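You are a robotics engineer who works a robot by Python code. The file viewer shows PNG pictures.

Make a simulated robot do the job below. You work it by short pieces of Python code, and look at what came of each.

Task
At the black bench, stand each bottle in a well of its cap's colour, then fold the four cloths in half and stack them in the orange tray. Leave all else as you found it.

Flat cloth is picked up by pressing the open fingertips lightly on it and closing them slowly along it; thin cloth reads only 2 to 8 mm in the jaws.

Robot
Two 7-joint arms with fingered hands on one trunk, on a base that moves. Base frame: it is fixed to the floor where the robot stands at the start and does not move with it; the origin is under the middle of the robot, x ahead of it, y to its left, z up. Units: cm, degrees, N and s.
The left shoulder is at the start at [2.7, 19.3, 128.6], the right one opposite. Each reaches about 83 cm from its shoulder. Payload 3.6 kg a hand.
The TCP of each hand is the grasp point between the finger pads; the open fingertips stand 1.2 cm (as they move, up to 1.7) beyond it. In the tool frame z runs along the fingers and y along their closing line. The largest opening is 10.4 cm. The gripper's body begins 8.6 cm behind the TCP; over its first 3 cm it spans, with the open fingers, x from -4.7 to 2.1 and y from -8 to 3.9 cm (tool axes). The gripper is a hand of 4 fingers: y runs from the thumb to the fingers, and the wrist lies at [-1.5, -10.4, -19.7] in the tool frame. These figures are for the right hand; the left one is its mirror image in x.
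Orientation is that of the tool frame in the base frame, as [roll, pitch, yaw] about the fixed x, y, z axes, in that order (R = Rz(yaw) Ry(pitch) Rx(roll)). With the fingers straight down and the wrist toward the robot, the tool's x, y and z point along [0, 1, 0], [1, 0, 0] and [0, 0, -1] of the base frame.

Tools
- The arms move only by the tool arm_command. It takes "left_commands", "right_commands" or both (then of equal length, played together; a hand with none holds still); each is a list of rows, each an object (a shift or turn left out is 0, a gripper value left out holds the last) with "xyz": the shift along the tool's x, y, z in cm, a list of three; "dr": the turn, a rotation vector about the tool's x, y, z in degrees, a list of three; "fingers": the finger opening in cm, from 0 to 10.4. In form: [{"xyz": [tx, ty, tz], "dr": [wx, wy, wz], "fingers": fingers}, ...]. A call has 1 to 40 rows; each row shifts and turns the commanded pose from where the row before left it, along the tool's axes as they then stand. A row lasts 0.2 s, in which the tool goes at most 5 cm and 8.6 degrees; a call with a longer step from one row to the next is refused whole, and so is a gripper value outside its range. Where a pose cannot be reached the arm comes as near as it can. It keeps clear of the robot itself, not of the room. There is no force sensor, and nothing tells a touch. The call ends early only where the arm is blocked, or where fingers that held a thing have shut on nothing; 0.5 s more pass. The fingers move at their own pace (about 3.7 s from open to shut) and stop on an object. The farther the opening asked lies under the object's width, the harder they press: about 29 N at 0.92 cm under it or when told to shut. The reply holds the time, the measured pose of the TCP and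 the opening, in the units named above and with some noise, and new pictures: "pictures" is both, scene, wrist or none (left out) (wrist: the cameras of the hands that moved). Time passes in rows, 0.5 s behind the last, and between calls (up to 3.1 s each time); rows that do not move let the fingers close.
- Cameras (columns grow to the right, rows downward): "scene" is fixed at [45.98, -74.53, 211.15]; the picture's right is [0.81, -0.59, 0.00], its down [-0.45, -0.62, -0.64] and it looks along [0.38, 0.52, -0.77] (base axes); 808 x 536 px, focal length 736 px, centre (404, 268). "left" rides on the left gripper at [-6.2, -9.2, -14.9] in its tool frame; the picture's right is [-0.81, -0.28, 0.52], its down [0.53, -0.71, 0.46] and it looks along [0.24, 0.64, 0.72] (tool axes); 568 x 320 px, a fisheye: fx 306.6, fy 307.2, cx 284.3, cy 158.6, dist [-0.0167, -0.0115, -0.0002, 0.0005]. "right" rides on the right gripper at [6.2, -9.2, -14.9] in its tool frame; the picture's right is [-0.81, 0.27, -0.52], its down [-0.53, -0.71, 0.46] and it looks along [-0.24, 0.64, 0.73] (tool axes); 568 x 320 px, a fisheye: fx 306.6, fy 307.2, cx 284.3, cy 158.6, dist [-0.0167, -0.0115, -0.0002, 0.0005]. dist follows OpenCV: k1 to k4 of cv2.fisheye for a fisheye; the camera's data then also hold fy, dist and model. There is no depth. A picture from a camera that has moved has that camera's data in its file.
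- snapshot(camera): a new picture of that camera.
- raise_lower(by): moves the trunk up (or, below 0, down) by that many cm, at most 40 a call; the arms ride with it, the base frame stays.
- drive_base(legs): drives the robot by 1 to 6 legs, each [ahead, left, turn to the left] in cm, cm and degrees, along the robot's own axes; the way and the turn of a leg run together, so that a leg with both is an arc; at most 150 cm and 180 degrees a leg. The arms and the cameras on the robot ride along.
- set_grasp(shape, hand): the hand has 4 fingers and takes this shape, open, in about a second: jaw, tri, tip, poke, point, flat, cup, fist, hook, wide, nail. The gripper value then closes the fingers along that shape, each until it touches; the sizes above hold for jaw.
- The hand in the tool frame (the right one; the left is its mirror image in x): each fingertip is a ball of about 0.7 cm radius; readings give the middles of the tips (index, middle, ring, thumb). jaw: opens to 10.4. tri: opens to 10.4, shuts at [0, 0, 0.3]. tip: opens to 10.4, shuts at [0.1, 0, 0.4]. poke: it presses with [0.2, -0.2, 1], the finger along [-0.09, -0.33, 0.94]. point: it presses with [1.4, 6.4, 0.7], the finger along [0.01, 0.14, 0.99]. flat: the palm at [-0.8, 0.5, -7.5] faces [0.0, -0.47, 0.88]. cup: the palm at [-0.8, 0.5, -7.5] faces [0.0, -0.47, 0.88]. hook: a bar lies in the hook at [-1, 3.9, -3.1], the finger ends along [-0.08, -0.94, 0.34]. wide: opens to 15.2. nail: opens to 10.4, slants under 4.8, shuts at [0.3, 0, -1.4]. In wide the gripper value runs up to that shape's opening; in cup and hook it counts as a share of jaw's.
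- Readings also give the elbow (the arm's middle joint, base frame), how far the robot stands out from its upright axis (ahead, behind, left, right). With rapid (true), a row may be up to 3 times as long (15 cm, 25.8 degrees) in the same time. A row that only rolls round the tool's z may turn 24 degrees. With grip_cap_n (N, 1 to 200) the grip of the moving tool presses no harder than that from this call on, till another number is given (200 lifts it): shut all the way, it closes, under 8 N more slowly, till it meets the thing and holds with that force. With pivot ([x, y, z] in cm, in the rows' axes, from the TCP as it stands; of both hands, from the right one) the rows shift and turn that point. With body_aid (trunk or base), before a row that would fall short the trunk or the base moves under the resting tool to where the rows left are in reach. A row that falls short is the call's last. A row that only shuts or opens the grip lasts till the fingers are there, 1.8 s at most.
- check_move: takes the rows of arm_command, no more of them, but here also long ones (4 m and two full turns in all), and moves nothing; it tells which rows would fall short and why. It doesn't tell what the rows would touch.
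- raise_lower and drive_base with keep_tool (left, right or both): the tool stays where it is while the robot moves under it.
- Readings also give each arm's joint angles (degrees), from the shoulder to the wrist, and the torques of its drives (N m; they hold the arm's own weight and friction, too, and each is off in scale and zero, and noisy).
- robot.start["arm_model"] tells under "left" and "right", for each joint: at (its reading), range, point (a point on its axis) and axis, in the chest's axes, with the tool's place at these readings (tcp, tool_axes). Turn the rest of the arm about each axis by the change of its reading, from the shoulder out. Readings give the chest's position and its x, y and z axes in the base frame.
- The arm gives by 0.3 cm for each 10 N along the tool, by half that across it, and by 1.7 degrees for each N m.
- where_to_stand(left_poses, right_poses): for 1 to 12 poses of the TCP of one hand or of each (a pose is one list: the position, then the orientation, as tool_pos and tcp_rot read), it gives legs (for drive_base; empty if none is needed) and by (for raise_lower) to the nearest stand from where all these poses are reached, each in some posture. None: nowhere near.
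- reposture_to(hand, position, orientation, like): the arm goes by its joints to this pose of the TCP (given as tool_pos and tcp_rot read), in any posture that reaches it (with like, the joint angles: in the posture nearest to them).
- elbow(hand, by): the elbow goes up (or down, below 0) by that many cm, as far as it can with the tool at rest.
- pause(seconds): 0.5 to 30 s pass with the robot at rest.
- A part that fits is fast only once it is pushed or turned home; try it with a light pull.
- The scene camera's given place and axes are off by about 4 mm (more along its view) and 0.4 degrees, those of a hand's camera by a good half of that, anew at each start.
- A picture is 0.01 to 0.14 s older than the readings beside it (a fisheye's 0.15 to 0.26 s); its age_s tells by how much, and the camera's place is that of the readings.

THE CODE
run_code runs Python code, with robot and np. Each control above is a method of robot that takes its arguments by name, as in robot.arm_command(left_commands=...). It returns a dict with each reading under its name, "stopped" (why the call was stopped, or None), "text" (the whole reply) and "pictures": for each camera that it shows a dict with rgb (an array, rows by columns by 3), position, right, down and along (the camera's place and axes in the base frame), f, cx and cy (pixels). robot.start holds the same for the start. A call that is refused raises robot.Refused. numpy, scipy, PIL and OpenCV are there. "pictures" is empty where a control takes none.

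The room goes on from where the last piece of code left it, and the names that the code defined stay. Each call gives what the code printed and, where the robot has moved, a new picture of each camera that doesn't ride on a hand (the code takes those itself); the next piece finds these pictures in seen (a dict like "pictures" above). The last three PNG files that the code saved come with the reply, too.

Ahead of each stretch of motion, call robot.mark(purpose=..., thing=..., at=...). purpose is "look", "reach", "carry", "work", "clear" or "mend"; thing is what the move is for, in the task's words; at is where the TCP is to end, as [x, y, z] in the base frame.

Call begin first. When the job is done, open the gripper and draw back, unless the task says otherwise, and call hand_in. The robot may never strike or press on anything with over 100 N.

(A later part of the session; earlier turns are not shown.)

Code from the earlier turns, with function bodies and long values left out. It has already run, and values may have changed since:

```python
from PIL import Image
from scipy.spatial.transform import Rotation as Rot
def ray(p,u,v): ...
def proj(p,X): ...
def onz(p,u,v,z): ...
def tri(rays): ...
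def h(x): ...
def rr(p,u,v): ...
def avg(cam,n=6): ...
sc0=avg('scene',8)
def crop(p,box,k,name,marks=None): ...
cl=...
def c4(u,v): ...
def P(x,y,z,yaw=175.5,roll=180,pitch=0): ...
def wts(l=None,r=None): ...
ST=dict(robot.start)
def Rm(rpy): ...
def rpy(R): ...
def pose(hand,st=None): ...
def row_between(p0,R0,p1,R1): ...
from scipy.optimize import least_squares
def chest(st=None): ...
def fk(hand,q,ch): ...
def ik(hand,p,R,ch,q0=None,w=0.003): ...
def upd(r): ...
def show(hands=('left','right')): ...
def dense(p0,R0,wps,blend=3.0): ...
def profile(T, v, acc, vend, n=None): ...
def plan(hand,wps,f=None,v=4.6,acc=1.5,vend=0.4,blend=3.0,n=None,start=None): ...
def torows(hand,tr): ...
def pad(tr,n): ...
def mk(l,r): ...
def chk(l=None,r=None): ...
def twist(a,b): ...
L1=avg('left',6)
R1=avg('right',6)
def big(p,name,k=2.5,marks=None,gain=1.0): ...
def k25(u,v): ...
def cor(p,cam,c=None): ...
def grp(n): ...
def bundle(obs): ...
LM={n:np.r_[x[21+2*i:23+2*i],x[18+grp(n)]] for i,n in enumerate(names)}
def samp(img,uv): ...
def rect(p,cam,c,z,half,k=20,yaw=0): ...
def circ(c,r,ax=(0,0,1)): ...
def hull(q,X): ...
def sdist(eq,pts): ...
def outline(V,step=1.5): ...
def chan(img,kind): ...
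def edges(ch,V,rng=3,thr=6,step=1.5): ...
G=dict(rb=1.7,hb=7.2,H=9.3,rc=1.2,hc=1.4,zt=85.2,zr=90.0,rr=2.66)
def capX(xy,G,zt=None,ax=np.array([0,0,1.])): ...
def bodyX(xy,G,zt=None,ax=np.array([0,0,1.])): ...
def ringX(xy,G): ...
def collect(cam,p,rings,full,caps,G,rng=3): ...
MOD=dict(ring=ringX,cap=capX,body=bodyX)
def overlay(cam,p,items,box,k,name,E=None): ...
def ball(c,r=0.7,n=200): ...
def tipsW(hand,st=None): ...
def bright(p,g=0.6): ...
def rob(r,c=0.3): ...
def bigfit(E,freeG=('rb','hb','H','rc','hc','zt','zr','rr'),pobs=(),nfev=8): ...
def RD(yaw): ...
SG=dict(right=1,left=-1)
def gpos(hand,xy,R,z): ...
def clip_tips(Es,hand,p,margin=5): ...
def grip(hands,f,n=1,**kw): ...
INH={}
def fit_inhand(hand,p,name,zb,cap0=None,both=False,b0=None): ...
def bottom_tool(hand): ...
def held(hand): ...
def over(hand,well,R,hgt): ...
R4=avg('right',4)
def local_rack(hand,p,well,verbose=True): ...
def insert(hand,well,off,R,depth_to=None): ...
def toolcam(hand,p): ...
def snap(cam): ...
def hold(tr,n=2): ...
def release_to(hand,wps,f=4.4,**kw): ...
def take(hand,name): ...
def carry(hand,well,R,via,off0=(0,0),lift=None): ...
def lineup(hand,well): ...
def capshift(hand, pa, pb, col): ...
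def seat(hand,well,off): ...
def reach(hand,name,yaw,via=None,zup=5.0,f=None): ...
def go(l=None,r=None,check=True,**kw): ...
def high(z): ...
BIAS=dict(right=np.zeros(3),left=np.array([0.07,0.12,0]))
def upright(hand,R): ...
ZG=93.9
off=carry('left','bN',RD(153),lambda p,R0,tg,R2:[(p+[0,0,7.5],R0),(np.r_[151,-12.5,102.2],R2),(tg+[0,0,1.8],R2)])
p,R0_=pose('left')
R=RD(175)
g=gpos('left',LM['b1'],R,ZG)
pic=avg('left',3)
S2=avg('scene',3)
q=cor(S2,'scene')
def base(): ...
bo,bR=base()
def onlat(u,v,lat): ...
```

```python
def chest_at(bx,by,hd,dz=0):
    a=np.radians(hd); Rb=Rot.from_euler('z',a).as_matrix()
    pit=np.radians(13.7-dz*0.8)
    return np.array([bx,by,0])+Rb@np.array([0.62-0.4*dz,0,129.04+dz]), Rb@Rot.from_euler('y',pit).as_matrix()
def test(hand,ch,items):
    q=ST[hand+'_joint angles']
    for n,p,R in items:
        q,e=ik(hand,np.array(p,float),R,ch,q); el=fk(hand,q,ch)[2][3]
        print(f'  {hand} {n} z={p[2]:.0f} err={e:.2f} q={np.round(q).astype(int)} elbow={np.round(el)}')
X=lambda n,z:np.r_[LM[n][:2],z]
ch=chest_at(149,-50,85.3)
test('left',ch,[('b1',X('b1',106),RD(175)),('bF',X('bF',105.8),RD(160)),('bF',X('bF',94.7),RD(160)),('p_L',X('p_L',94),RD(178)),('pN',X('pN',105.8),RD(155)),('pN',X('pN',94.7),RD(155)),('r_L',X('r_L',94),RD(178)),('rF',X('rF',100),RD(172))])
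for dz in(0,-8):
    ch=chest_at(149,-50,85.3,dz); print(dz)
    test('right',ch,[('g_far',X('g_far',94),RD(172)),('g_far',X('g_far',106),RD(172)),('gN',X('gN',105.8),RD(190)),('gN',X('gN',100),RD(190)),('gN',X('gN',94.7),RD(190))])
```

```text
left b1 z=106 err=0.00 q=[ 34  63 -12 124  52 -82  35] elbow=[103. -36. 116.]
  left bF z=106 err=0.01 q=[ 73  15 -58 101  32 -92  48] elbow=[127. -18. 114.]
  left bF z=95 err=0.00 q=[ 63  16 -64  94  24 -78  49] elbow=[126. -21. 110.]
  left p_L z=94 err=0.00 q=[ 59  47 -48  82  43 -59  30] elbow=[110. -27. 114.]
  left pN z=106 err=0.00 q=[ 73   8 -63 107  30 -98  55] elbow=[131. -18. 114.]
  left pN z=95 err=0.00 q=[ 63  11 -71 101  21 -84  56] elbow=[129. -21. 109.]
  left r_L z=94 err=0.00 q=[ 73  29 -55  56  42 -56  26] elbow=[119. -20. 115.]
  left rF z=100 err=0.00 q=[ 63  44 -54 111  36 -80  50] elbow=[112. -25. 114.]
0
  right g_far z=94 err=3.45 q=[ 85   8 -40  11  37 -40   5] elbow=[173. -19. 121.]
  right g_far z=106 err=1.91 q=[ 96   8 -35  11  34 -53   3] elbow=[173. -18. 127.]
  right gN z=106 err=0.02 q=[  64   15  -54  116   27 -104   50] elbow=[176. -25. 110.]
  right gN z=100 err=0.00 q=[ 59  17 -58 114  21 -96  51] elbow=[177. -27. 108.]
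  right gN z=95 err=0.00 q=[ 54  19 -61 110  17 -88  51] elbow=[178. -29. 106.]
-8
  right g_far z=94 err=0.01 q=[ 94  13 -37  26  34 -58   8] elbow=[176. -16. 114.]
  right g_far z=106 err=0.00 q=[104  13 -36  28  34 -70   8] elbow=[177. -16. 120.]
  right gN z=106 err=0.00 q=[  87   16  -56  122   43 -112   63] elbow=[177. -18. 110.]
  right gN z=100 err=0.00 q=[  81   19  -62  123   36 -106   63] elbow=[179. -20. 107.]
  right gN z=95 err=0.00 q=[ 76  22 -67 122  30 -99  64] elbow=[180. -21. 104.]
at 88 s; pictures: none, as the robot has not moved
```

```python
take('left','b1')
p,R0_=pose('left')
robot.mark(purpose='carry',thing='blue bottle',at=[157,0,94.7])
go(l=plan('left',[(np.r_[p[:2],105.8],R0_)]))
o=upd(robot.drive_base(legs=[twist(ST['robot x, y, heading'],[149,-50,85.3])])); show()
off=carry('left','bF',RD(160),lambda p,R0,tg,R2:[(np.r_[tg[:2],105.8],R2)],off0=(-0.05,0.05))
```

```text
left w 2.2 [[-0.6, 1.78, 0.39], [1.16, 1.86, 0.41], [2.8, 1.37, 0.04], [-0.04, -1.6, 0.16]] [122.27, -3.9, 94.05]
left in hand: bottom [ 0.25 -0.03] top [0.31 0.31] n 115 39 rms 0.21
check: ['every row is in reach']
left rows 6 err [ 0.02 -0.03 -0.03] 0.14 w 2.16
left [129.52, 9.48, 105.82] [180.0, -0.1, 173.6] w 2.15 q [62.2, 37.1, -30.5, 93.2, 38.7, -84.8, 24.4] el [114.2, -23.7, 113.4]
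right [190.23, 9.18, 103.98] [179.8, -0.1, 170.9] w 4.1 q [67.1, 40.4, -28.8, 69.9, 42.8, -72.8, 11.8] el [189.3, -29.3, 115.9]
t 92.8 base [148.85, -49.77, 85.5] chest [149.12, -49.49, 129.05] [0.0773, 0.9686, -0.2361] [-50.8, 2.9] [69.0, 26.0, 45.0, 46.0]
check: ['every row is in reach']
left rows 13 err [0.05 0.06 0.02] 0.26 w 2.15
rack offset [-0.04  0.03  0.03] [('gF', 23), ('bF', 78), ('bN', 45), ('pF', 80), ('pN', 137)] rms 0.25
left in hand: bottom [ 0.42 -0.08] top [0.34 0.33] n 105 38 rms 0.28
bottom - well [-0.1   0.06]
at 96 s; pictures: scene, a.png
```

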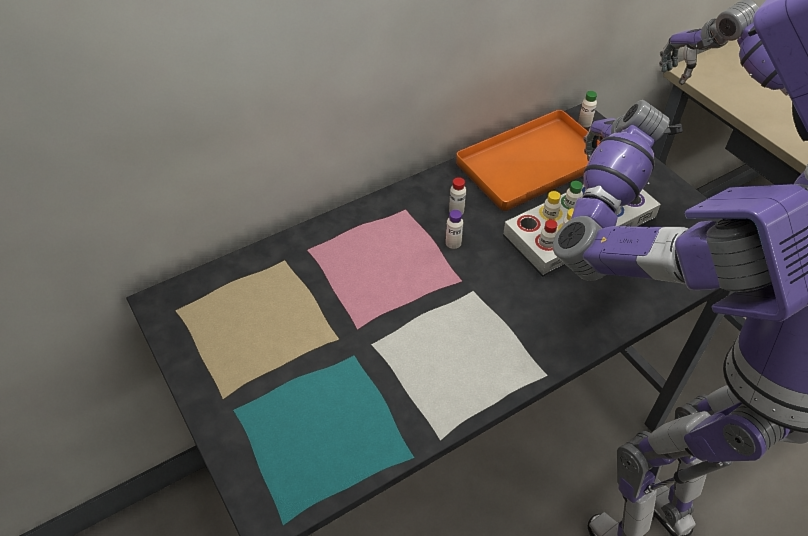

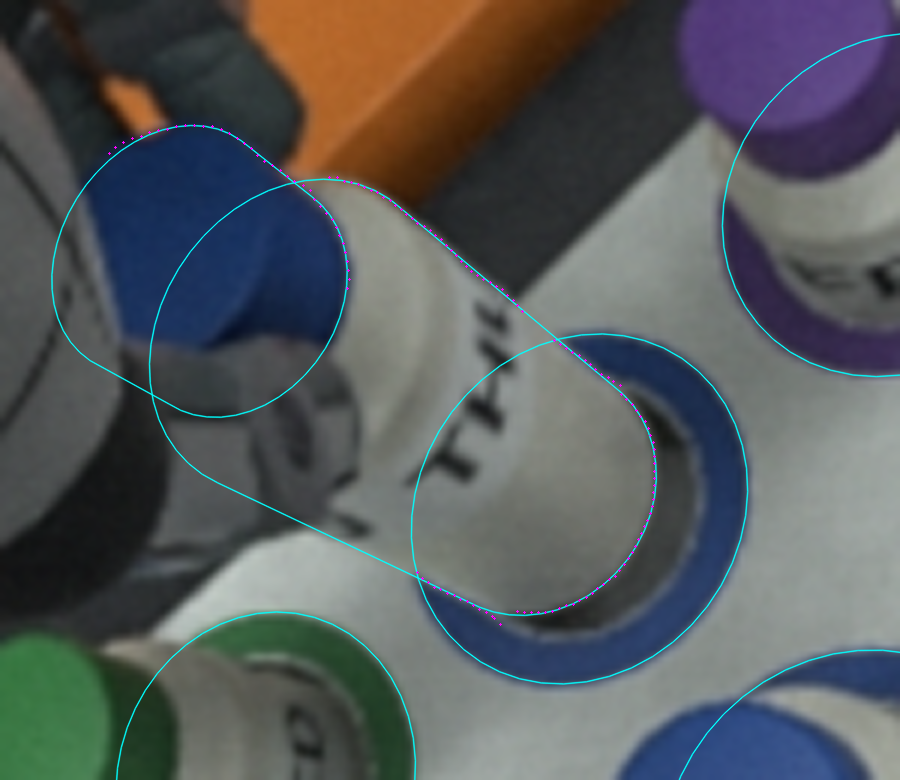

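```python
INH['left']['t'][1]-=0.1
seat('left','bF',off)
x=reach('left','p_L',176,zup=5.2)
assert np.linalg.norm(x[2:]-[0.25,0.0])<0.4
take('left','p_L')
off=carry('left','pN',RD(157),high(106),off0=(-0.05,0.05))
```

```text
left rows 3 err [-0.1   0.01 -0.08] 0.56 w 2.04
 bottom-well [-0.18  0.04]
left rows 3 err [ 0.03 -0.03  0.02] 0.25 w 1.91
 cap shift px [1.04 1.12] dz 0.02 tips 0.11000000000000001
left rows 4 err [0.07 0.01 0.04] 0.43 w 2.18
 cap shift px [0.6  1.13]
left w 3.94 [[-0.64, 2.8, 0.39], [1.1, 2.79, 0.39], [2.79, 2.72, 0.09], [0.03, -2.82, 0.22]] [157.09, -0.13, 95.01]
check: ['every row is in reach']
left rows 15 err [0.   0.15 0.07] 0.58 w 3.94
left in hand: bottom [ 0.23 -0.26] top [ 0.18 -0.4 ] n 108 45 rms 0.27
Traceback (most recent call last):
  File "code35", line 5, in <module>
    assert np.linalg.norm(x[2:]-[0.25,0.0])<0.4
           ^^^^^^^^^^^^^^^^^^^^^^^^^^^^^^^^^^^^
AssertionError
at 103 s; pictures: scene, c.png, b.png
```

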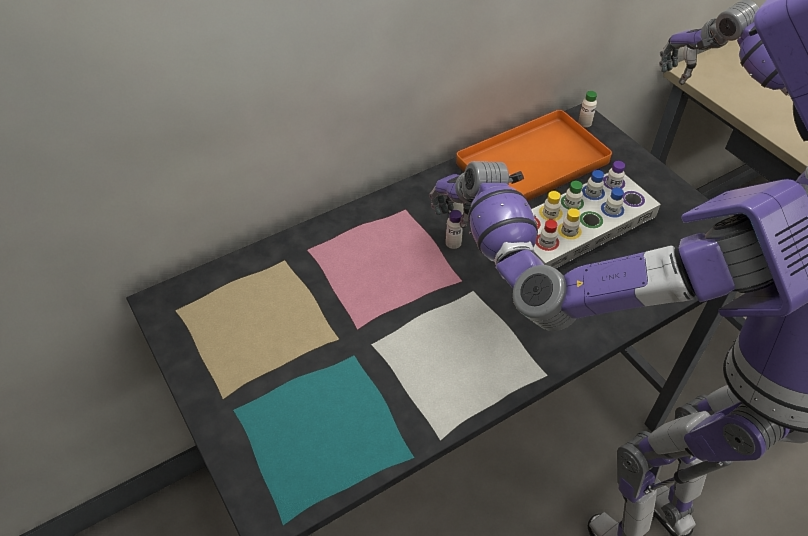

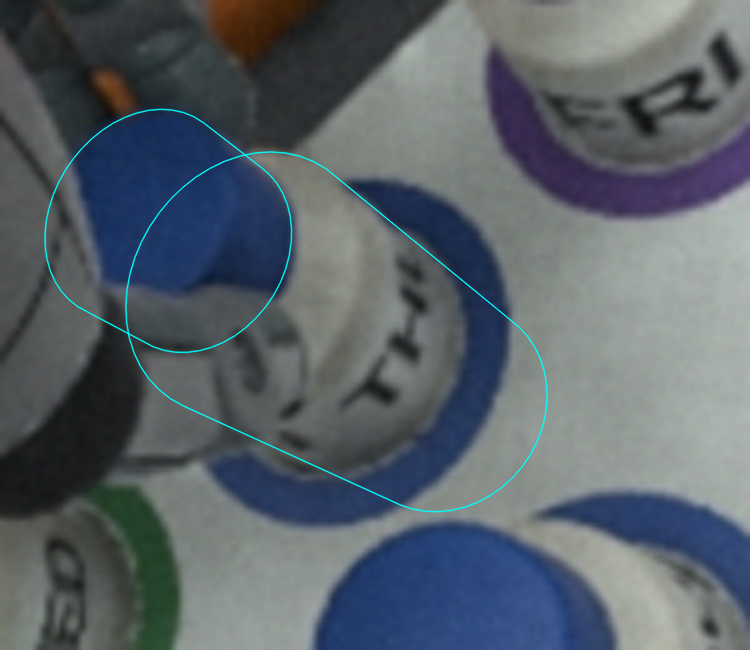

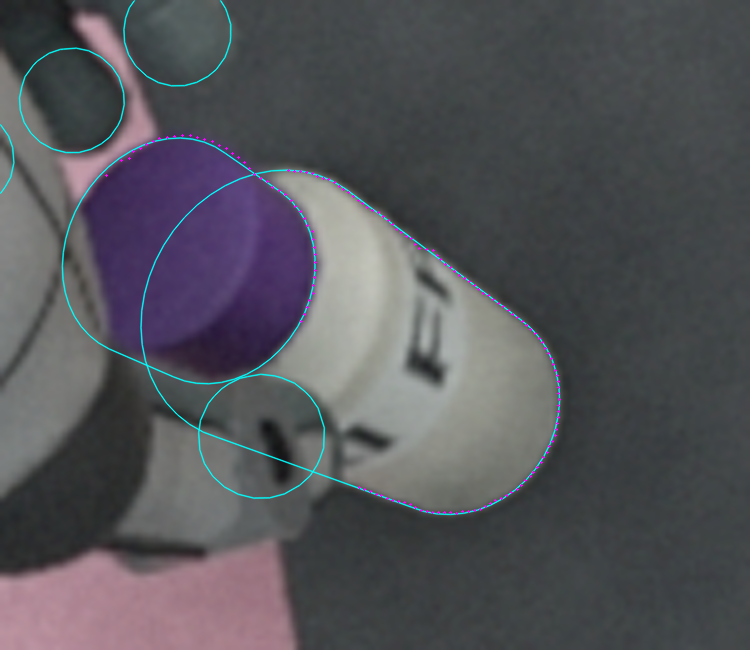

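```python
def centre(hand,x,goal=0.12):
    d=np.array([(x[0]+x[2])/2+0.28*SG[hand],(x[1]+x[3])/2-goal,0])
    if np.linalg.norm(d)>0.25:
        p,R=pose(hand); go(**{hand[0]:[[p+R@d,R,None]]},check=False)
centre('left',x)
take('left','p_L')
off=carry('left','pN',RD(157),high(106),off0=(-0.05,0.05))
```

```text
left rows 1 err [0.02 0.   0.  ] 0.0 w 3.94
left w 2.14 [[-0.73, 1.67, 0.35], [1.05, 1.86, 0.38], [2.82, 1.34, -0.02], [-0.01, -1.57, 0.2]] [123.45, 10.24, 93.98]
left in hand: bottom [0.37 0.21] top [0.39 0.26] n 112 37 rms 0.2
check: ['every row is in reach']
left rows 19 err [0.05 0.2  0.13] 0.34 w 2.02
rack offset [-0.02  0.05  0.02] [('bN', 23), ('pN', 77)] rms 0.15
left in hand: bottom [0.46 0.14] top [0.37 0.21] n 88 33 rms 0.31
bottom - well [-0.04  0.15]
at 109 s; pictures: scene, a.png
```

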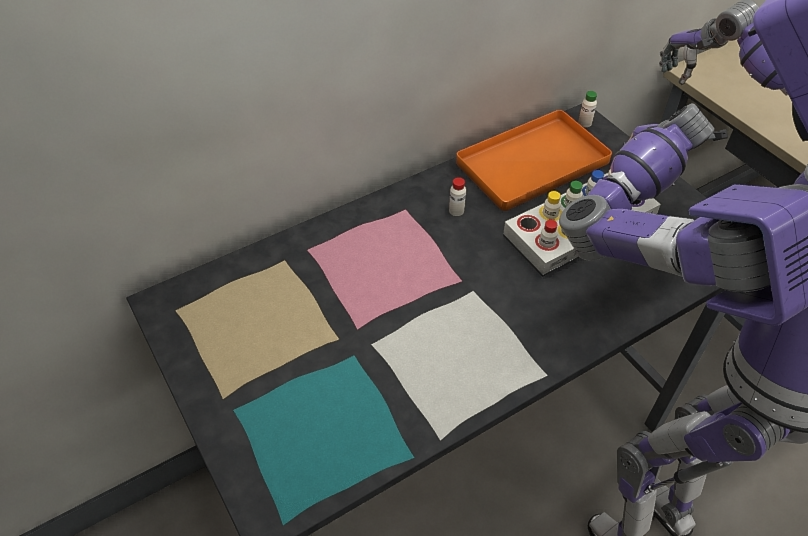

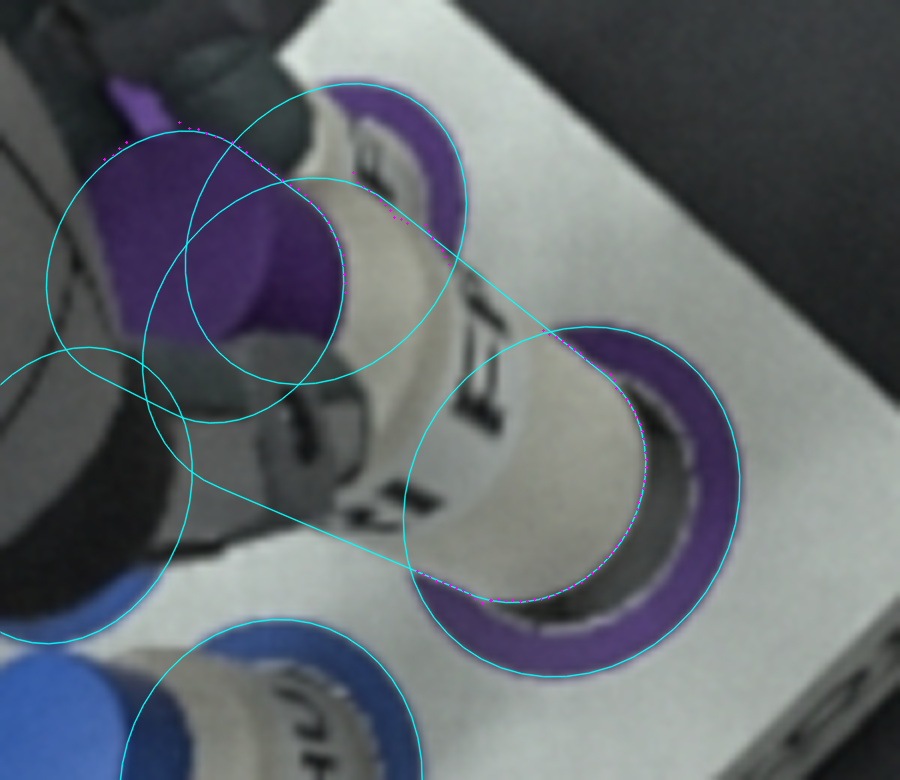

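```python
seat('left','pN',off)
LM['r_L'][1]-=0.2
x=reach('left','r_L',176,zup=5.2)
centre('left',x)
take('left','r_L')
off=carry('left','rF',RD(172),lambda p,R0,tg,R2:[(p+[0,0,7.8],R0),(tg+[0,0,1.8],R2)],off0=(-0.03,0.0))
```

```text
left rows 3 err [ 0.02 -0.05 -0.05] 0.4 w 2.02
 bottom-well [-0.04 -0.04]
left rows 3 err [-0.01  0.    0.08] 0.36 w 2.02
 cap shift px [0.74 1.02] dz 0.08 tips 0.0
left rows 4 err [-0.02  0.01  0.06] 0.15 w 2.12
 cap shift px [0.55 1.57]
left w 4.22 [[-0.55, 2.81, 0.4], [1.11, 2.83, 0.35], [2.83, 2.82, 0.0], [0.03, -2.77, 0.34]] [162.87, -7.28, 94.85]
check: ['every row is in reach']
left rows 16 err [-0.1  -0.08  0.11] 0.3 w 4.3
left in hand: bottom [0.23 0.24] top [0.18 0.18] n 103 53 rms 0.2
left w 2.0 [[-0.55, 1.75, 0.38], [1.05, 1.72, 0.43], [2.79, 1.29, 0.04], [-0.02, -1.7, 0.31]] [130.43, 17.89, 94.01]
left in hand: bottom [0.24 0.14] top [0.27 0.22] n 111 41 rms 0.2
check: ['every row is in reach']
left rows 12 err [ 0.01 -0.06  0.01] 0.34 w 2.02
rack offset [-0.02 -0.04  0.03] [('rF', 76), ('rN', 44), ('yF', 81), ('yN', 101)] rms 0.15
left in hand: bottom [0.31 0.02] top [0.26 0.18] n 104 39 rms 0.34
bottom - well [-0.07 -0.17]
at 121 s; pictures: scene, c.png, b.png, a.png
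```

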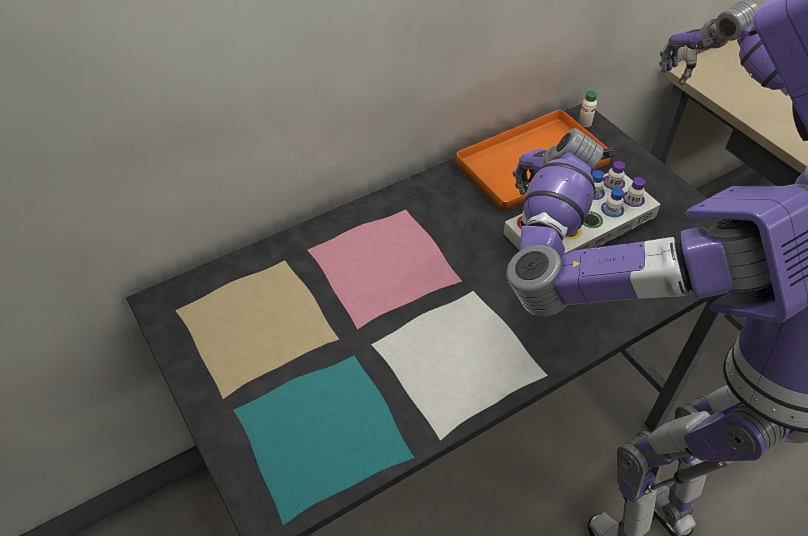

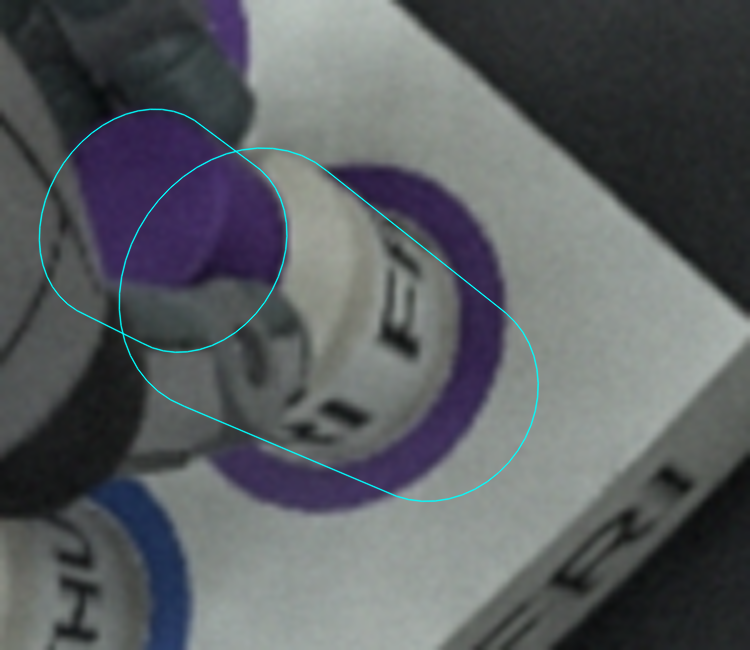

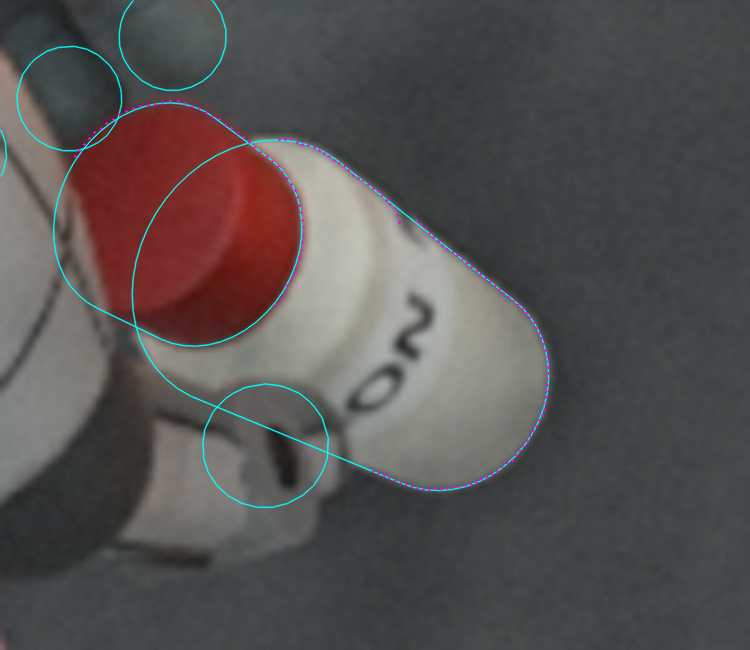

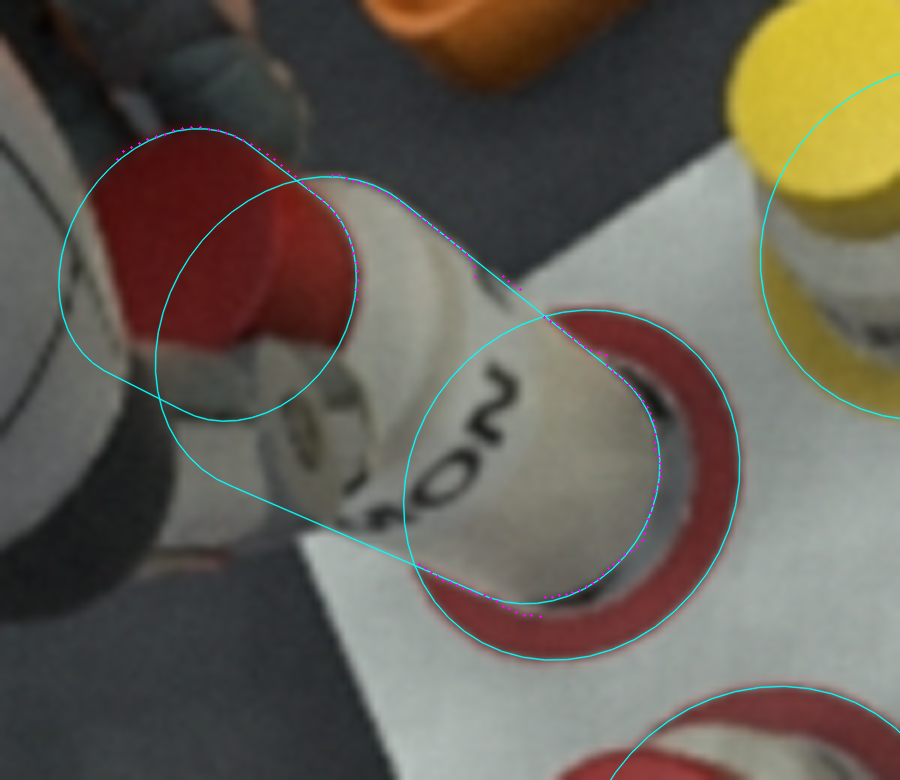

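```python
seat('left','rF',off)
p,R0_=pose('left')
robot.mark(purpose='clear',thing='red bottle',at=[124,4,102])
go(l=plan('left',[(p+[0,0,6],R0_),([124,4,102],RD(175.5))]))
robot.mark(purpose='reach',thing='green bottle',at=[178.4,23.2,94])
o=upd(robot.raise_lower(by=-8,keep_tool='both')); show()
pic=avg('right',4); big(pic,'a.png',2,marks=[proj(cor(pic,'right'),np.r_[LM['g_far'][:2],94.5])])
ZG=94.05
R=RD(172); g=gpos('right',LM['g_far'],R,ZG)
chk(r=plan('right',[(g+[0,0,5],R),(g,R)],blend=2.5))
test('right',chest(),[('g_far',X('g_far',94),RD(172)),('g_far',X('g_far',106),RD(172)),('gN',X('gN',105.8),RD(190)),('gN',X('gN',100),RD(190)),('gN',X('gN',94.7),RD(190))])
```

```text
left rows 3 err [-0.01  0.04  0.05] 0.22 w 2.02
 bottom-well [-0.03  0.06]
left rows 3 err [ 0.01  0.02 -0.02] 0.2 w 2.02
 cap shift px [0.12 0.02] dz -0.02 tips 0.0
left rows 4 err [-0.02  0.02  0.07] 0.16 w 2.03
 cap shift px [0.02 0.66]
left w 4.19 [[-0.65, 2.8, 0.4], [1.14, 2.76, 0.32], [2.81, 2.87, 0.0], [0.0, -2.86, 0.29]] [137.89, 1.48, 94.89]
check: ['every row is in reach']
left rows 8 err [-0.01 -0.03 -0.08] 0.28 w 4.2
left [123.99, 3.95, 102.05] [179.9, 0.2, 175.7] w 4.2 q [78.9, 66.1, -41.3, 115.4, 58.9, -80.4, 40.3] el [103.8, -27.3, 112.8]
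right [190.27, 9.2, 104.08] [179.7, -0.2, 170.9] w 4.1 q [82.4, 45.0, -24.2, 82.4, 45.7, -87.3, 15.0] el [191.6, -26.5, 109.3]
t 129.9 base [148.86, -49.75, 85.5] chest [149.46, -45.63, 120.54] [0.0717, 0.8985, -0.4332] [-42.8, 10.9] [69.0, 26.0, 55.0, 48.0]
check: ['every row is in reach']
  right g_far z=94 err=0.01 q=[ 97  15 -36  34  33 -61  11] elbow=[177. -16. 112.]
  right g_far z=106 err=0.00 q=[109  15 -36  33  34 -73   9] elbow=[177. -15. 118.]
  right gN z=106 err=0.00 q=[  95   17  -58  123   46 -112   66] elbow=[178. -17. 110.]
  right gN z=100 err=0.00 q=[  89   20  -63  124   39 -106   66] elbow=[179. -19. 107.]
  right gN z=95 err=0.00 q=[  84   22  -68  123   32 -100   66] elbow=[180. -20. 105.]
at 130 s; pictures: scene, c.png, a.png
```

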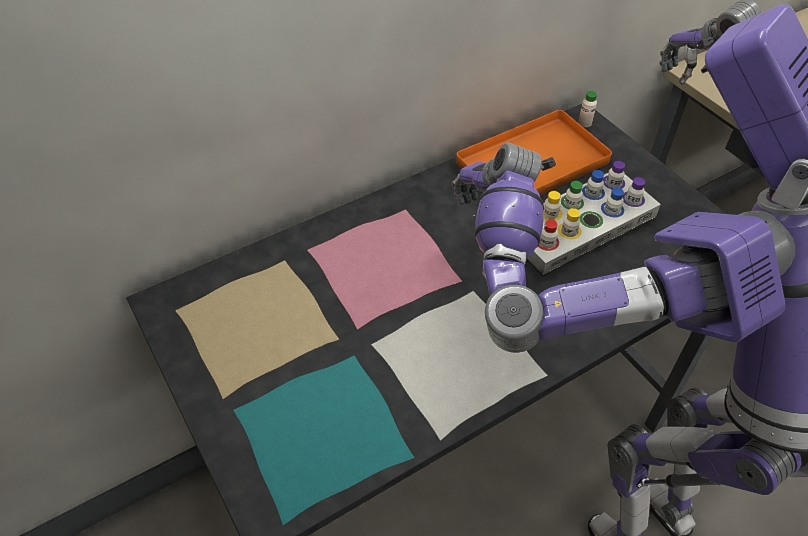

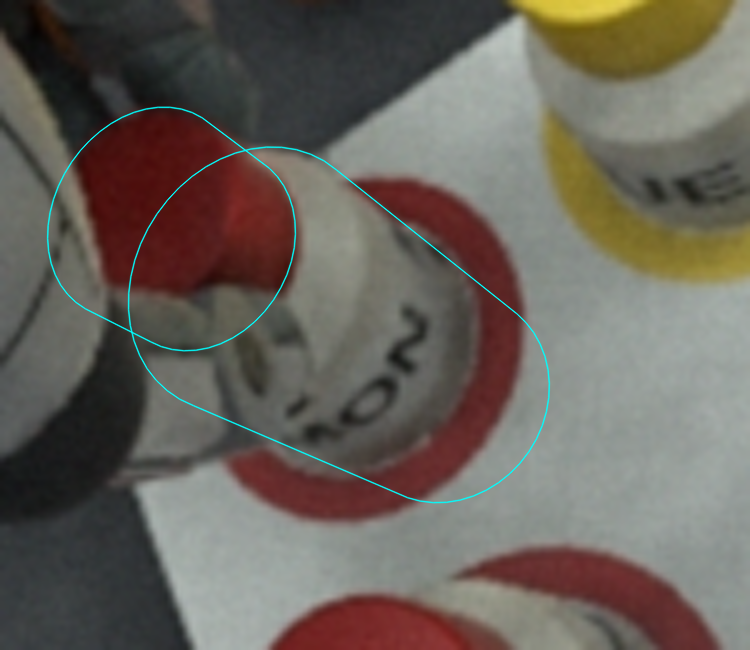

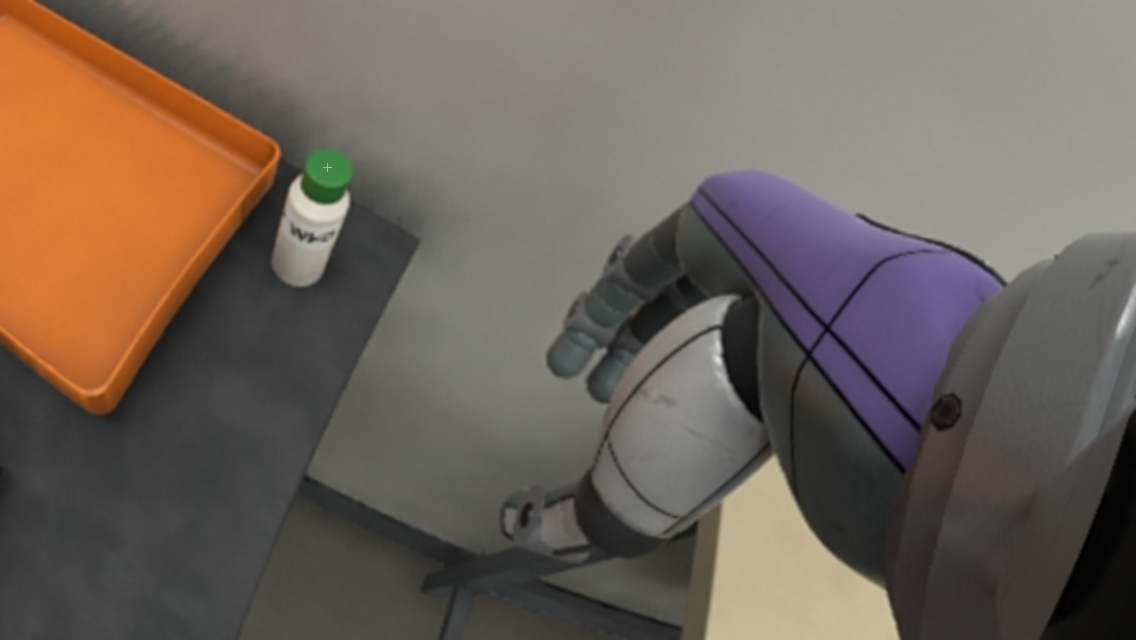

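```python
q=cor(pic,'right')
for uv in [(300,497),(370,529),(440,563),(600,622)]: print('baseboard foot',onz(q,h(uv[0]),h(uv[1]),0))
print('corner',onz(q,h(419),h(239),G['zt']))
qs=cor(sc0,'scene')
for uv in [(60,533),(180,481)]: print('scene baseboard',onz(qs,*uv,0))
R9=pic
Eg=collect('right',R9,[],['g_far'],[],G,3)
s=least_squares(lambda y:np.concatenate([rob(sdist(hull(q,MOD[k](y,G))[1],e),.5) for _,_,k,_,e in Eg]),LM['g_far'][:2]); print(s.x,LM['g_far'])
gf=s.x
# tray corners: rim, from several views
def r2(p,cam,u,v,k=2): return ray(cor(p,cam),(u+.5)/k-.5,(v+.5)/k-.5)
print('far right',tri([ray(qs,*c4(520,118)),r2(R9,'right',281,146),r2(R1,'right',813,160,2.5)]))
print('near right',tri([ray(qs,*c4(731,291)),r2(R9,'right',96,399),r2(R1,'right',749,305,2.5)]))
print('near left',tri([ray(qs,*c4(296,491)),r2(R4,'right',164,112),r2(L1,'left',1072,115,2.5),r2(R1,'right',364,32,2.5)]))
print('far left',onz(qs,*c4(104,295),88.2))
```

```text
baseboard foot [188.88  29.81   0.  ]
baseboard foot [204.04  28.96   0.  ]
baseboard foot [219.77  27.03   0.  ]
baseboard foot [259.46  23.66   0.  ]
corner [185.66  29.56  84.93]
scene baseboard [13.48 47.37  0.  ]
scene baseboard [48.04 41.33  0.  ]
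[178.67  23.24] [178.57  23.2   94.55]
far right (array([173.94,  28.66,  88.3 ]), [0.03, 0.02, 0.03])
near right (array([172.27,   8.14,  88.13]), [0.2, 0.02, 0.21])
near left (array([139.05,  11.34,  88.07]), [0.19, 0.2, 0.26, 0.05])
far left [140.59  31.38  88.2 ]
at 130 s; pictures: none, as the robot has not moved
```

```python
LM['g_far'][:2]=gf
x=reach('right','g_far',172,via=[],zup=5.2)
centre('right',x,0.1)
take('right','g_far')
p,R0_=pose('right'); R2_=upright('right',RD(188)); tg=over('right','gN',R2_,1.2)
chk(r=plan('right',high(106)(p,R0_,tg,R2_)+[(tg,R2_),(tg-[0,0,5.2],R2_)]))
```

```text
check: ['every row is in reach']
right rows 10 err [-0.05 -0.03 -0.13] 0.1 w 4.1
right in hand: bottom [-0.46  0.1 ] top [-0.41  0.08] n 98 45 rms 0.22
right w 2.21 [[0.63, 1.74, 0.39], [-1.18, 1.92, 0.32], [-2.74, 1.36, -0.01], [0.13, -1.42, 0.19]] [178.34, 23.22, 93.94]
right in hand: bottom [-0.43  0.11] top [-0.51  0.31] n 108 30 rms 0.28
check: ['every row is in reach']
at 133 s; pictures: scene, b.png
```

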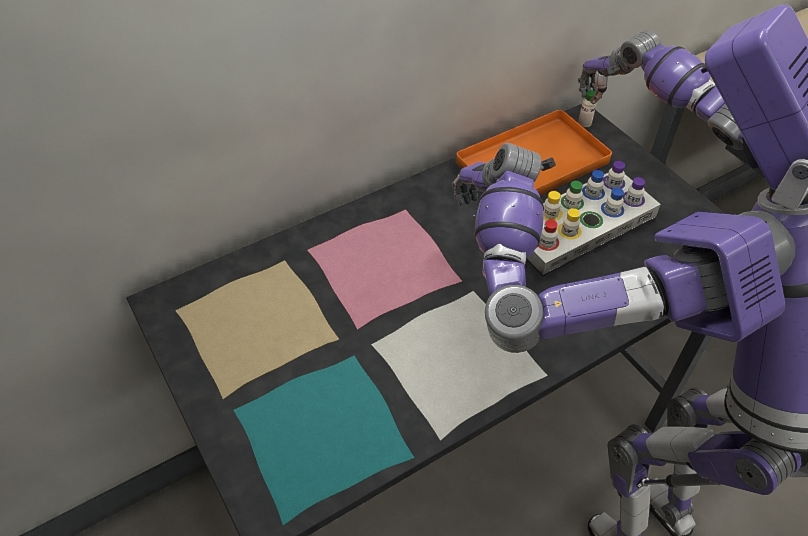

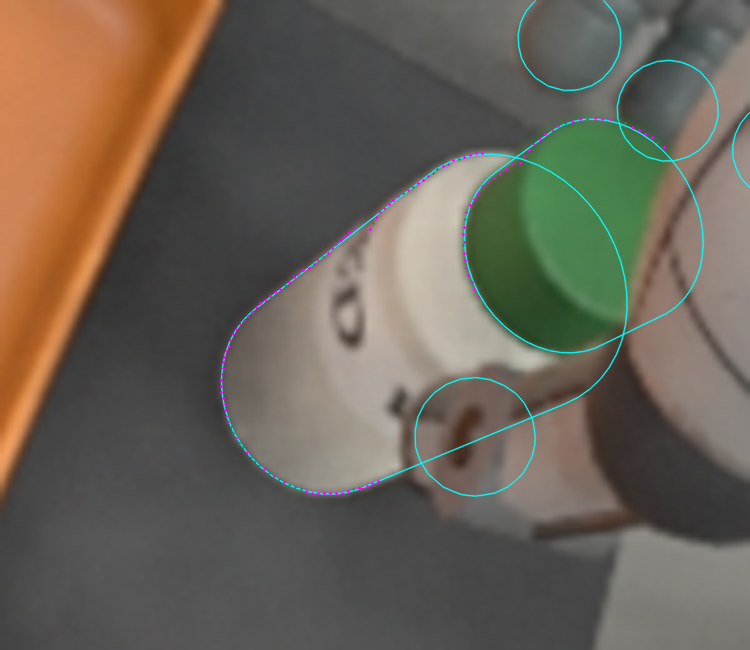

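```python
off=carry('right','gN',RD(188),high(106),off0=(0.05,-0.05)); show(['right'])
```

```text
check: ['every row is in reach']
right rows 19 err [ 0.02  0.09 -0.07] 0.27 w 2.14
rack offset [ 0.03 -0.03  0.03] [('yF', 42), ('yN', 78), ('gN', 75), ('bN', 28)] rms 0.23
right in hand: bottom [-0.48  0.12] top [-0.52  0.26] n 91 29 rms 0.35
bottom - well [0.11 0.06]
right [149.47, -6.13, 99.95] [179.0, 0.6, -171.9] w 2.14 q [101.8, 22.6, -76.5, 124.6, 45.1, -99.5, 78.7] el [180.5, -17.0, 112.9]
t 137.2 base [148.86, -49.75, 85.5] chest [149.46, -45.59, 120.39] [0.0716, 0.8974, -0.4354] [-42.8, 10.9] [58.0, 26.0, 55.0, 35.0]
at 137 s; pictures: scene, a.png
```

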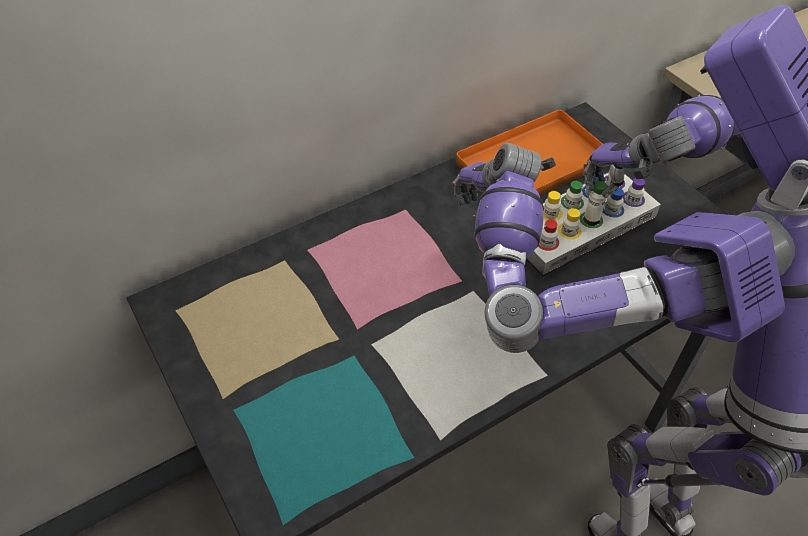

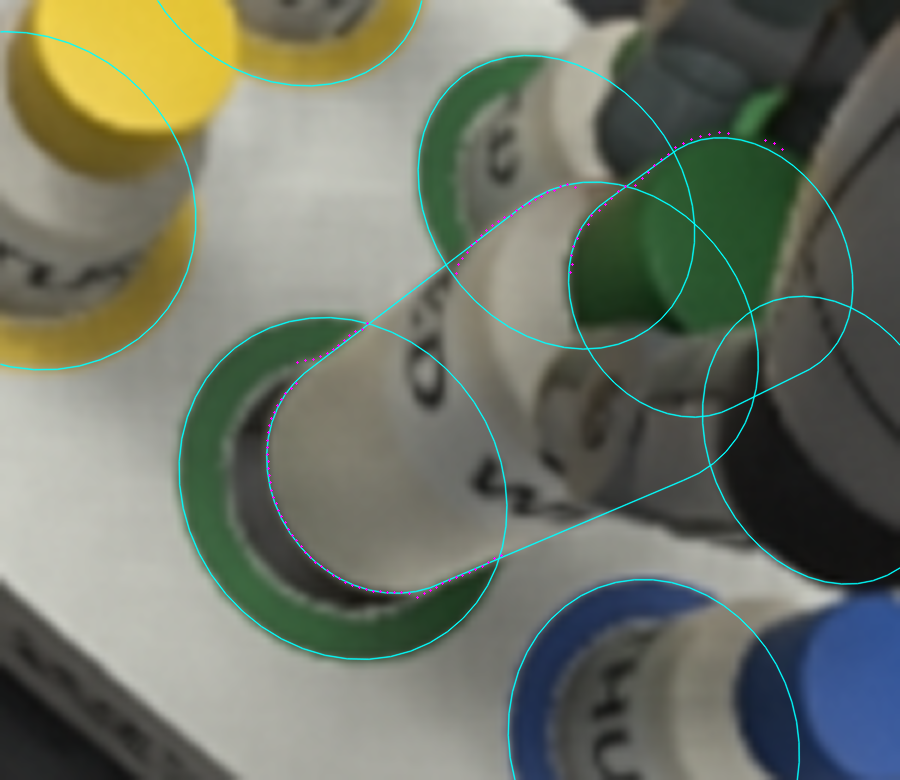

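```python
seat('right','gN',off)
S3=avg('scene',4); crop(S3,(480,130,680,290),5,'a.png')
# cloths seen from above, from the first scene picture
im=rect(sc0,'scene',[90,1],85.2,(36,34),k=14,yaw=0); Image.fromarray(im).save('b.png')
for n in cl: print(n,[LM[f'{n}{i}'][:2] for i in range(4)],[round(float(np.linalg.norm(LM[f'{n}{i}'][:2]-LM[f'{n}{(i+1)%4}'][:2])),1) for i in range(4)])
```

```text
right rows 3 err [-0.01 -0.05  0.06] 0.3 w 2.14
 bottom-well [ 0.03 -0.02]
right rows 3 err [ 0.05  0.03 -0.02] 0.25 w 2.14
 cap shift px [-0.53  1.04] dz -0.02 tips 0.0
right rows 4 err [-0.05 -0.06  0.03] 0.19 w 2.15
 cap shift px [0.33 0.86]
right w 4.18 [[0.58, 2.86, 0.4], [-1.06, 2.82, 0.41], [-2.78, 2.8, 0.03], [-0.03, -2.71, 0.28]] [149.36, -6.22, 94.86]
tan [array([63.31, 30.46]), array([89.19, 28.88]), array([87.2 ,  3.63]), array([61.48,  5.19])] [25.9, 25.3, 25.8, 25.3]
pink [array([95. , 28.6]), array([120.7 ,  25.46]), array([117.51,   0.45]), array([91.78,  3.57])] [25.9, 25.2, 25.9, 25.2]
teal [array([61.95,  1.64]), array([87.55, -1.7 ]), array([ 83.92, -26.64]), array([ 58.28, -23.13])] [25.8, 25.2, 25.9, 25.0]
white [array([91.8, -1.5]), array([117.78,  -3.09]), array([115.77, -28.29]), array([ 89.87, -26.81])] [26.0, 25.3, 25.9, 25.4]
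at 142 s; pictures: scene, c.png, a.png, b.png
```

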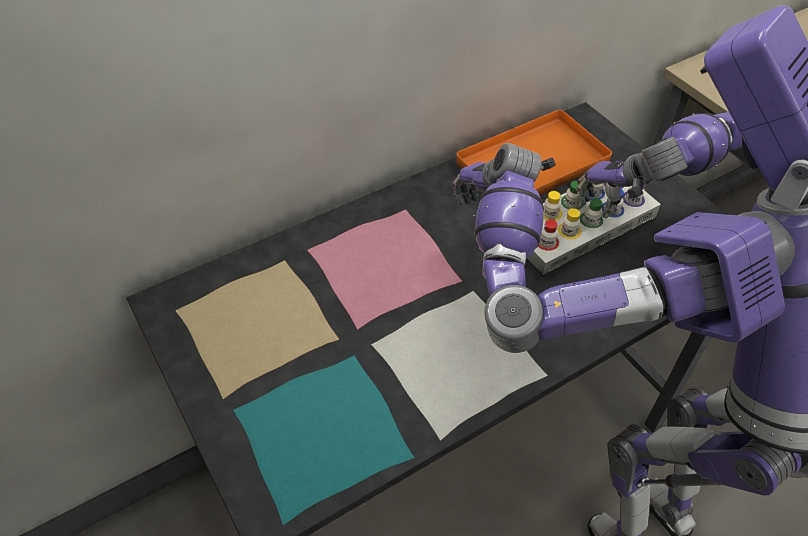

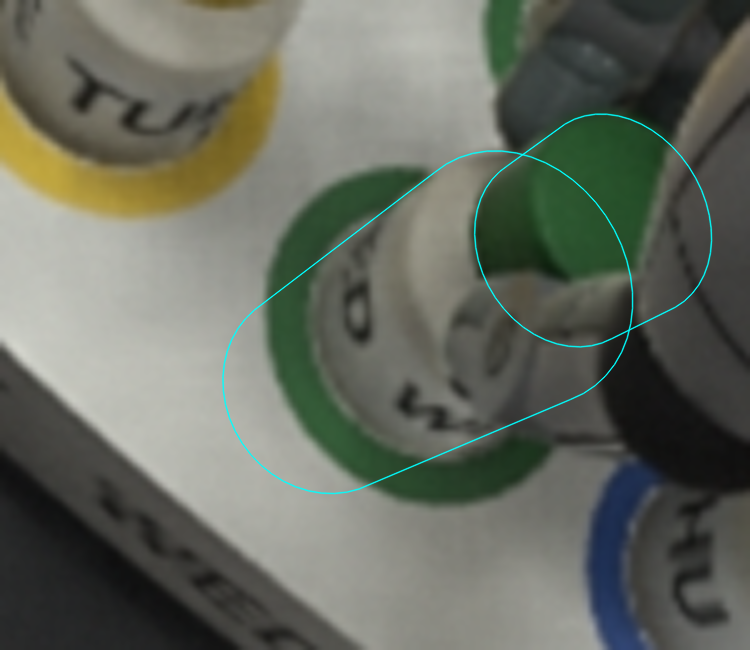

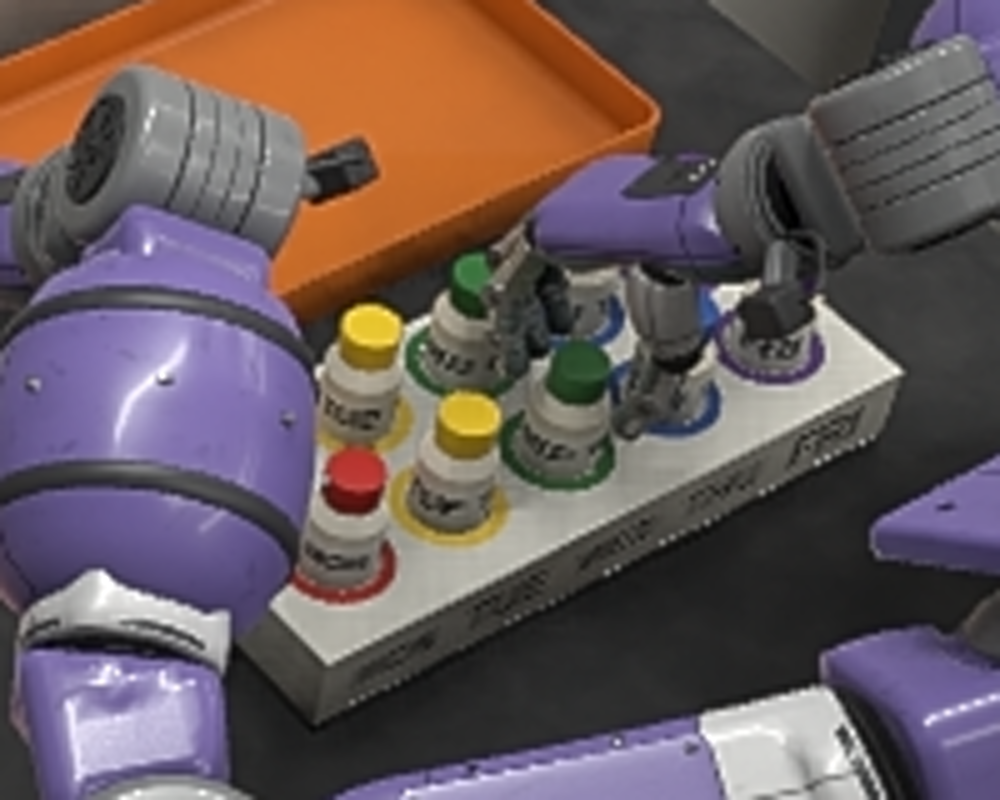

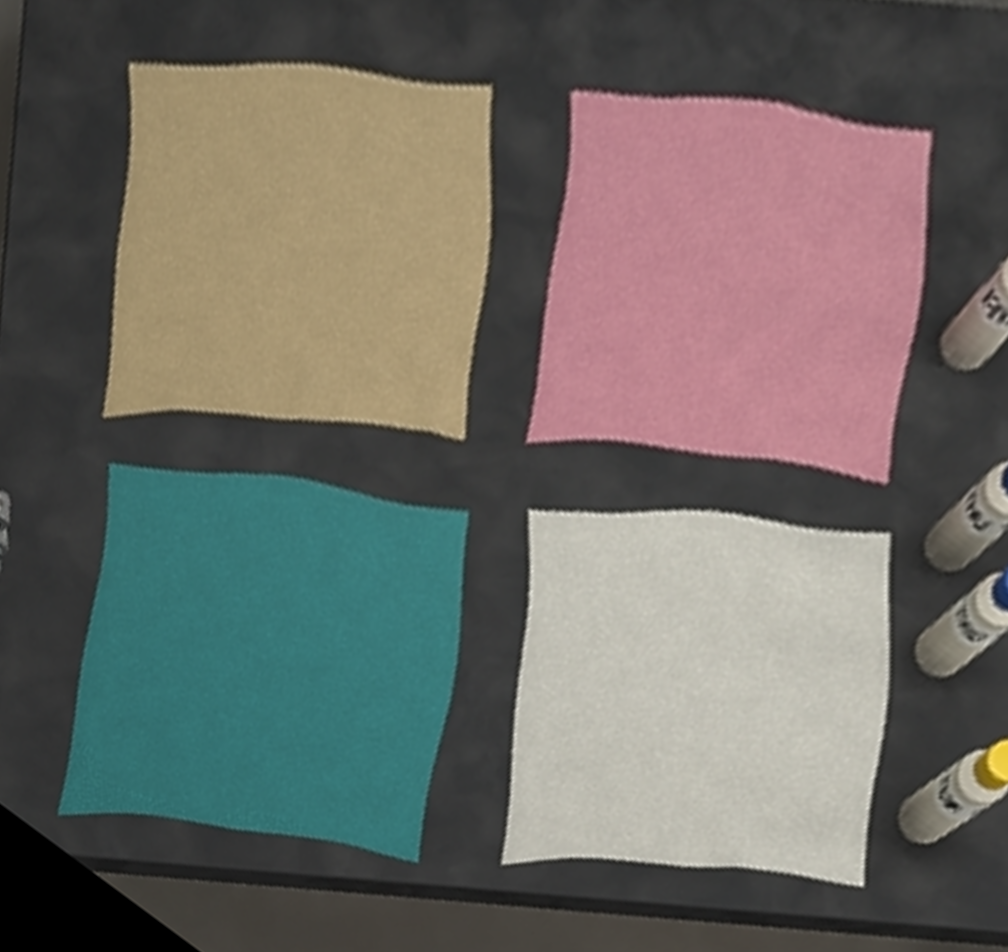

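```python
def clothframe(n):
    c=np.array([LM[f'{n}{i}'][:2] for i in range(4)]); ex=(c[1]-c[0]+c[2]-c[3]); ey=(c[0]-c[3]+c[1]-c[2])
    a=0.5*(np.arctan2(ex[1],ex[0])+np.arctan2(ey[1],ey[0])-np.pi/2)
    return c.mean(0),np.degrees(a)
for n in cl: print(n,clothframe(n))
HW=9.4
def pair(c,a,z,tilt=0,hw=None,d=0):
    """poses of both hands on the line through c at angle a (deg); tilt>0: fingers point away from the robot"""
    hw=HW if hw is None else hw
    ex=np.array([np.cos(np.radians(a)),np.sin(np.radians(a))]); ey=np.array([-ex[1],ex[0]])
    R=Rot.from_rotvec(np.r_[ex,0]*np.radians(tilt)).as_matrix()@RD(180+a)
    c=np.array(c[:2])+d*ey
    return (np.r_[c-hw*ex,z],R),(np.r_[c+hw*ex,z],R)
def both(wps,f=None,**kw):
    wl_=[w[0] for w in wps]; wr_=[w[1] for w in wps]
    n=max(len(plan('left',wl_,**kw)),len(plan('right',wr_,**kw)))
    return plan('left',wl_,f=f,n=n,**kw),plan('right',wr_,f=f,n=n,**kw)
bo,bR=base(); hd=ST['robot x, y, heading'][2]
c=(bo+bR@np.array([59,0,0]))[:2]
Lp,Rp=pair(c,hd-90,99.5); print(Lp[0],Rp[0],Lp[1][:,2],pair(c,hd-90,99.5,10)[0][1][:,2])
p,R0_=pose('right')
trr=plan('right',[(np.r_[p[:2],100],R0_),Rp],blend=2.5); trl=plan('left',[Lp],n=len(trr),f=5.0); trr[3][2]=5.0
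chk(trl,trr)
cP,aP=clothframe('pink')
stand=np.r_[cP-61*np.array([-np.sin(np.radians(aP)),np.cos(np.radians(aP))]),90+aP]; print(stand)
# reach tests for the tray
TC=np.array([156.45,19.9]); TA=-5.0
for dist in(70,):
    st=TC-dist*np.array([-np.sin(np.radians(TA)),np.cos(np.radians(TA))]); print(st)
    Rb=Rot.from_euler('z',90+TA,degrees=True).as_matrix(); ch=(np.r_[st,0]+Rb@np.array([4.2,0,120.4]),Rb@Rot.from_euler('y',25.8,degrees=True).as_matrix())
    its=[(f'd{d} t{t}',)+pair(TC,TA,z,t,d=d)[1] for d,z,t in[(7,101,12),(7,96,12),(2,91,12),(-3.5,87.5,12),(-6,88,12)]]
    test('right',ch,its)
```

```text
tan (array([75.29, 17.04]), np.float64(-3.900696716223075))
pink (array([106.25,  14.52]), np.float64(-7.120345657416071))
teal (array([ 72.92, -12.46]), np.float64(-7.986155431913524))
white (array([103.81, -14.92]), np.float64(-3.920226883737844))
[144.12   9.81  99.5 ] [162.86   8.33  99.5 ] [ 0.  0. -1.] [ 0.01  0.17 -0.98]
check: ['every row is in reach']
[ 98.69 -46.01  82.88]
[150.35 -49.83]
  right d7 t12 z=101 err=0.01 q=[108  13 -74  47  45 -55  40] elbow=[177. -15. 116.]
  right d7 t12 z=96 err=0.00 q=[104  13 -75  45  43 -50  42] elbow=[177. -15. 114.]
  right d2 t12 z=91 err=0.00 q=[ 96  22 -77  66  33 -54  56] elbow=[181. -18. 110.]
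  right d-3.5 t12 z=88 err=0.00 q=[ 90  28 -78  82  24 -59  65] elbow=[185. -21. 108.]
  right d-6 t12 z=88 err=0.00 q=[ 89  32 -78  89  23 -63  68] elbow=[186. -21. 107.]
at 142 s; pictures: scene
```

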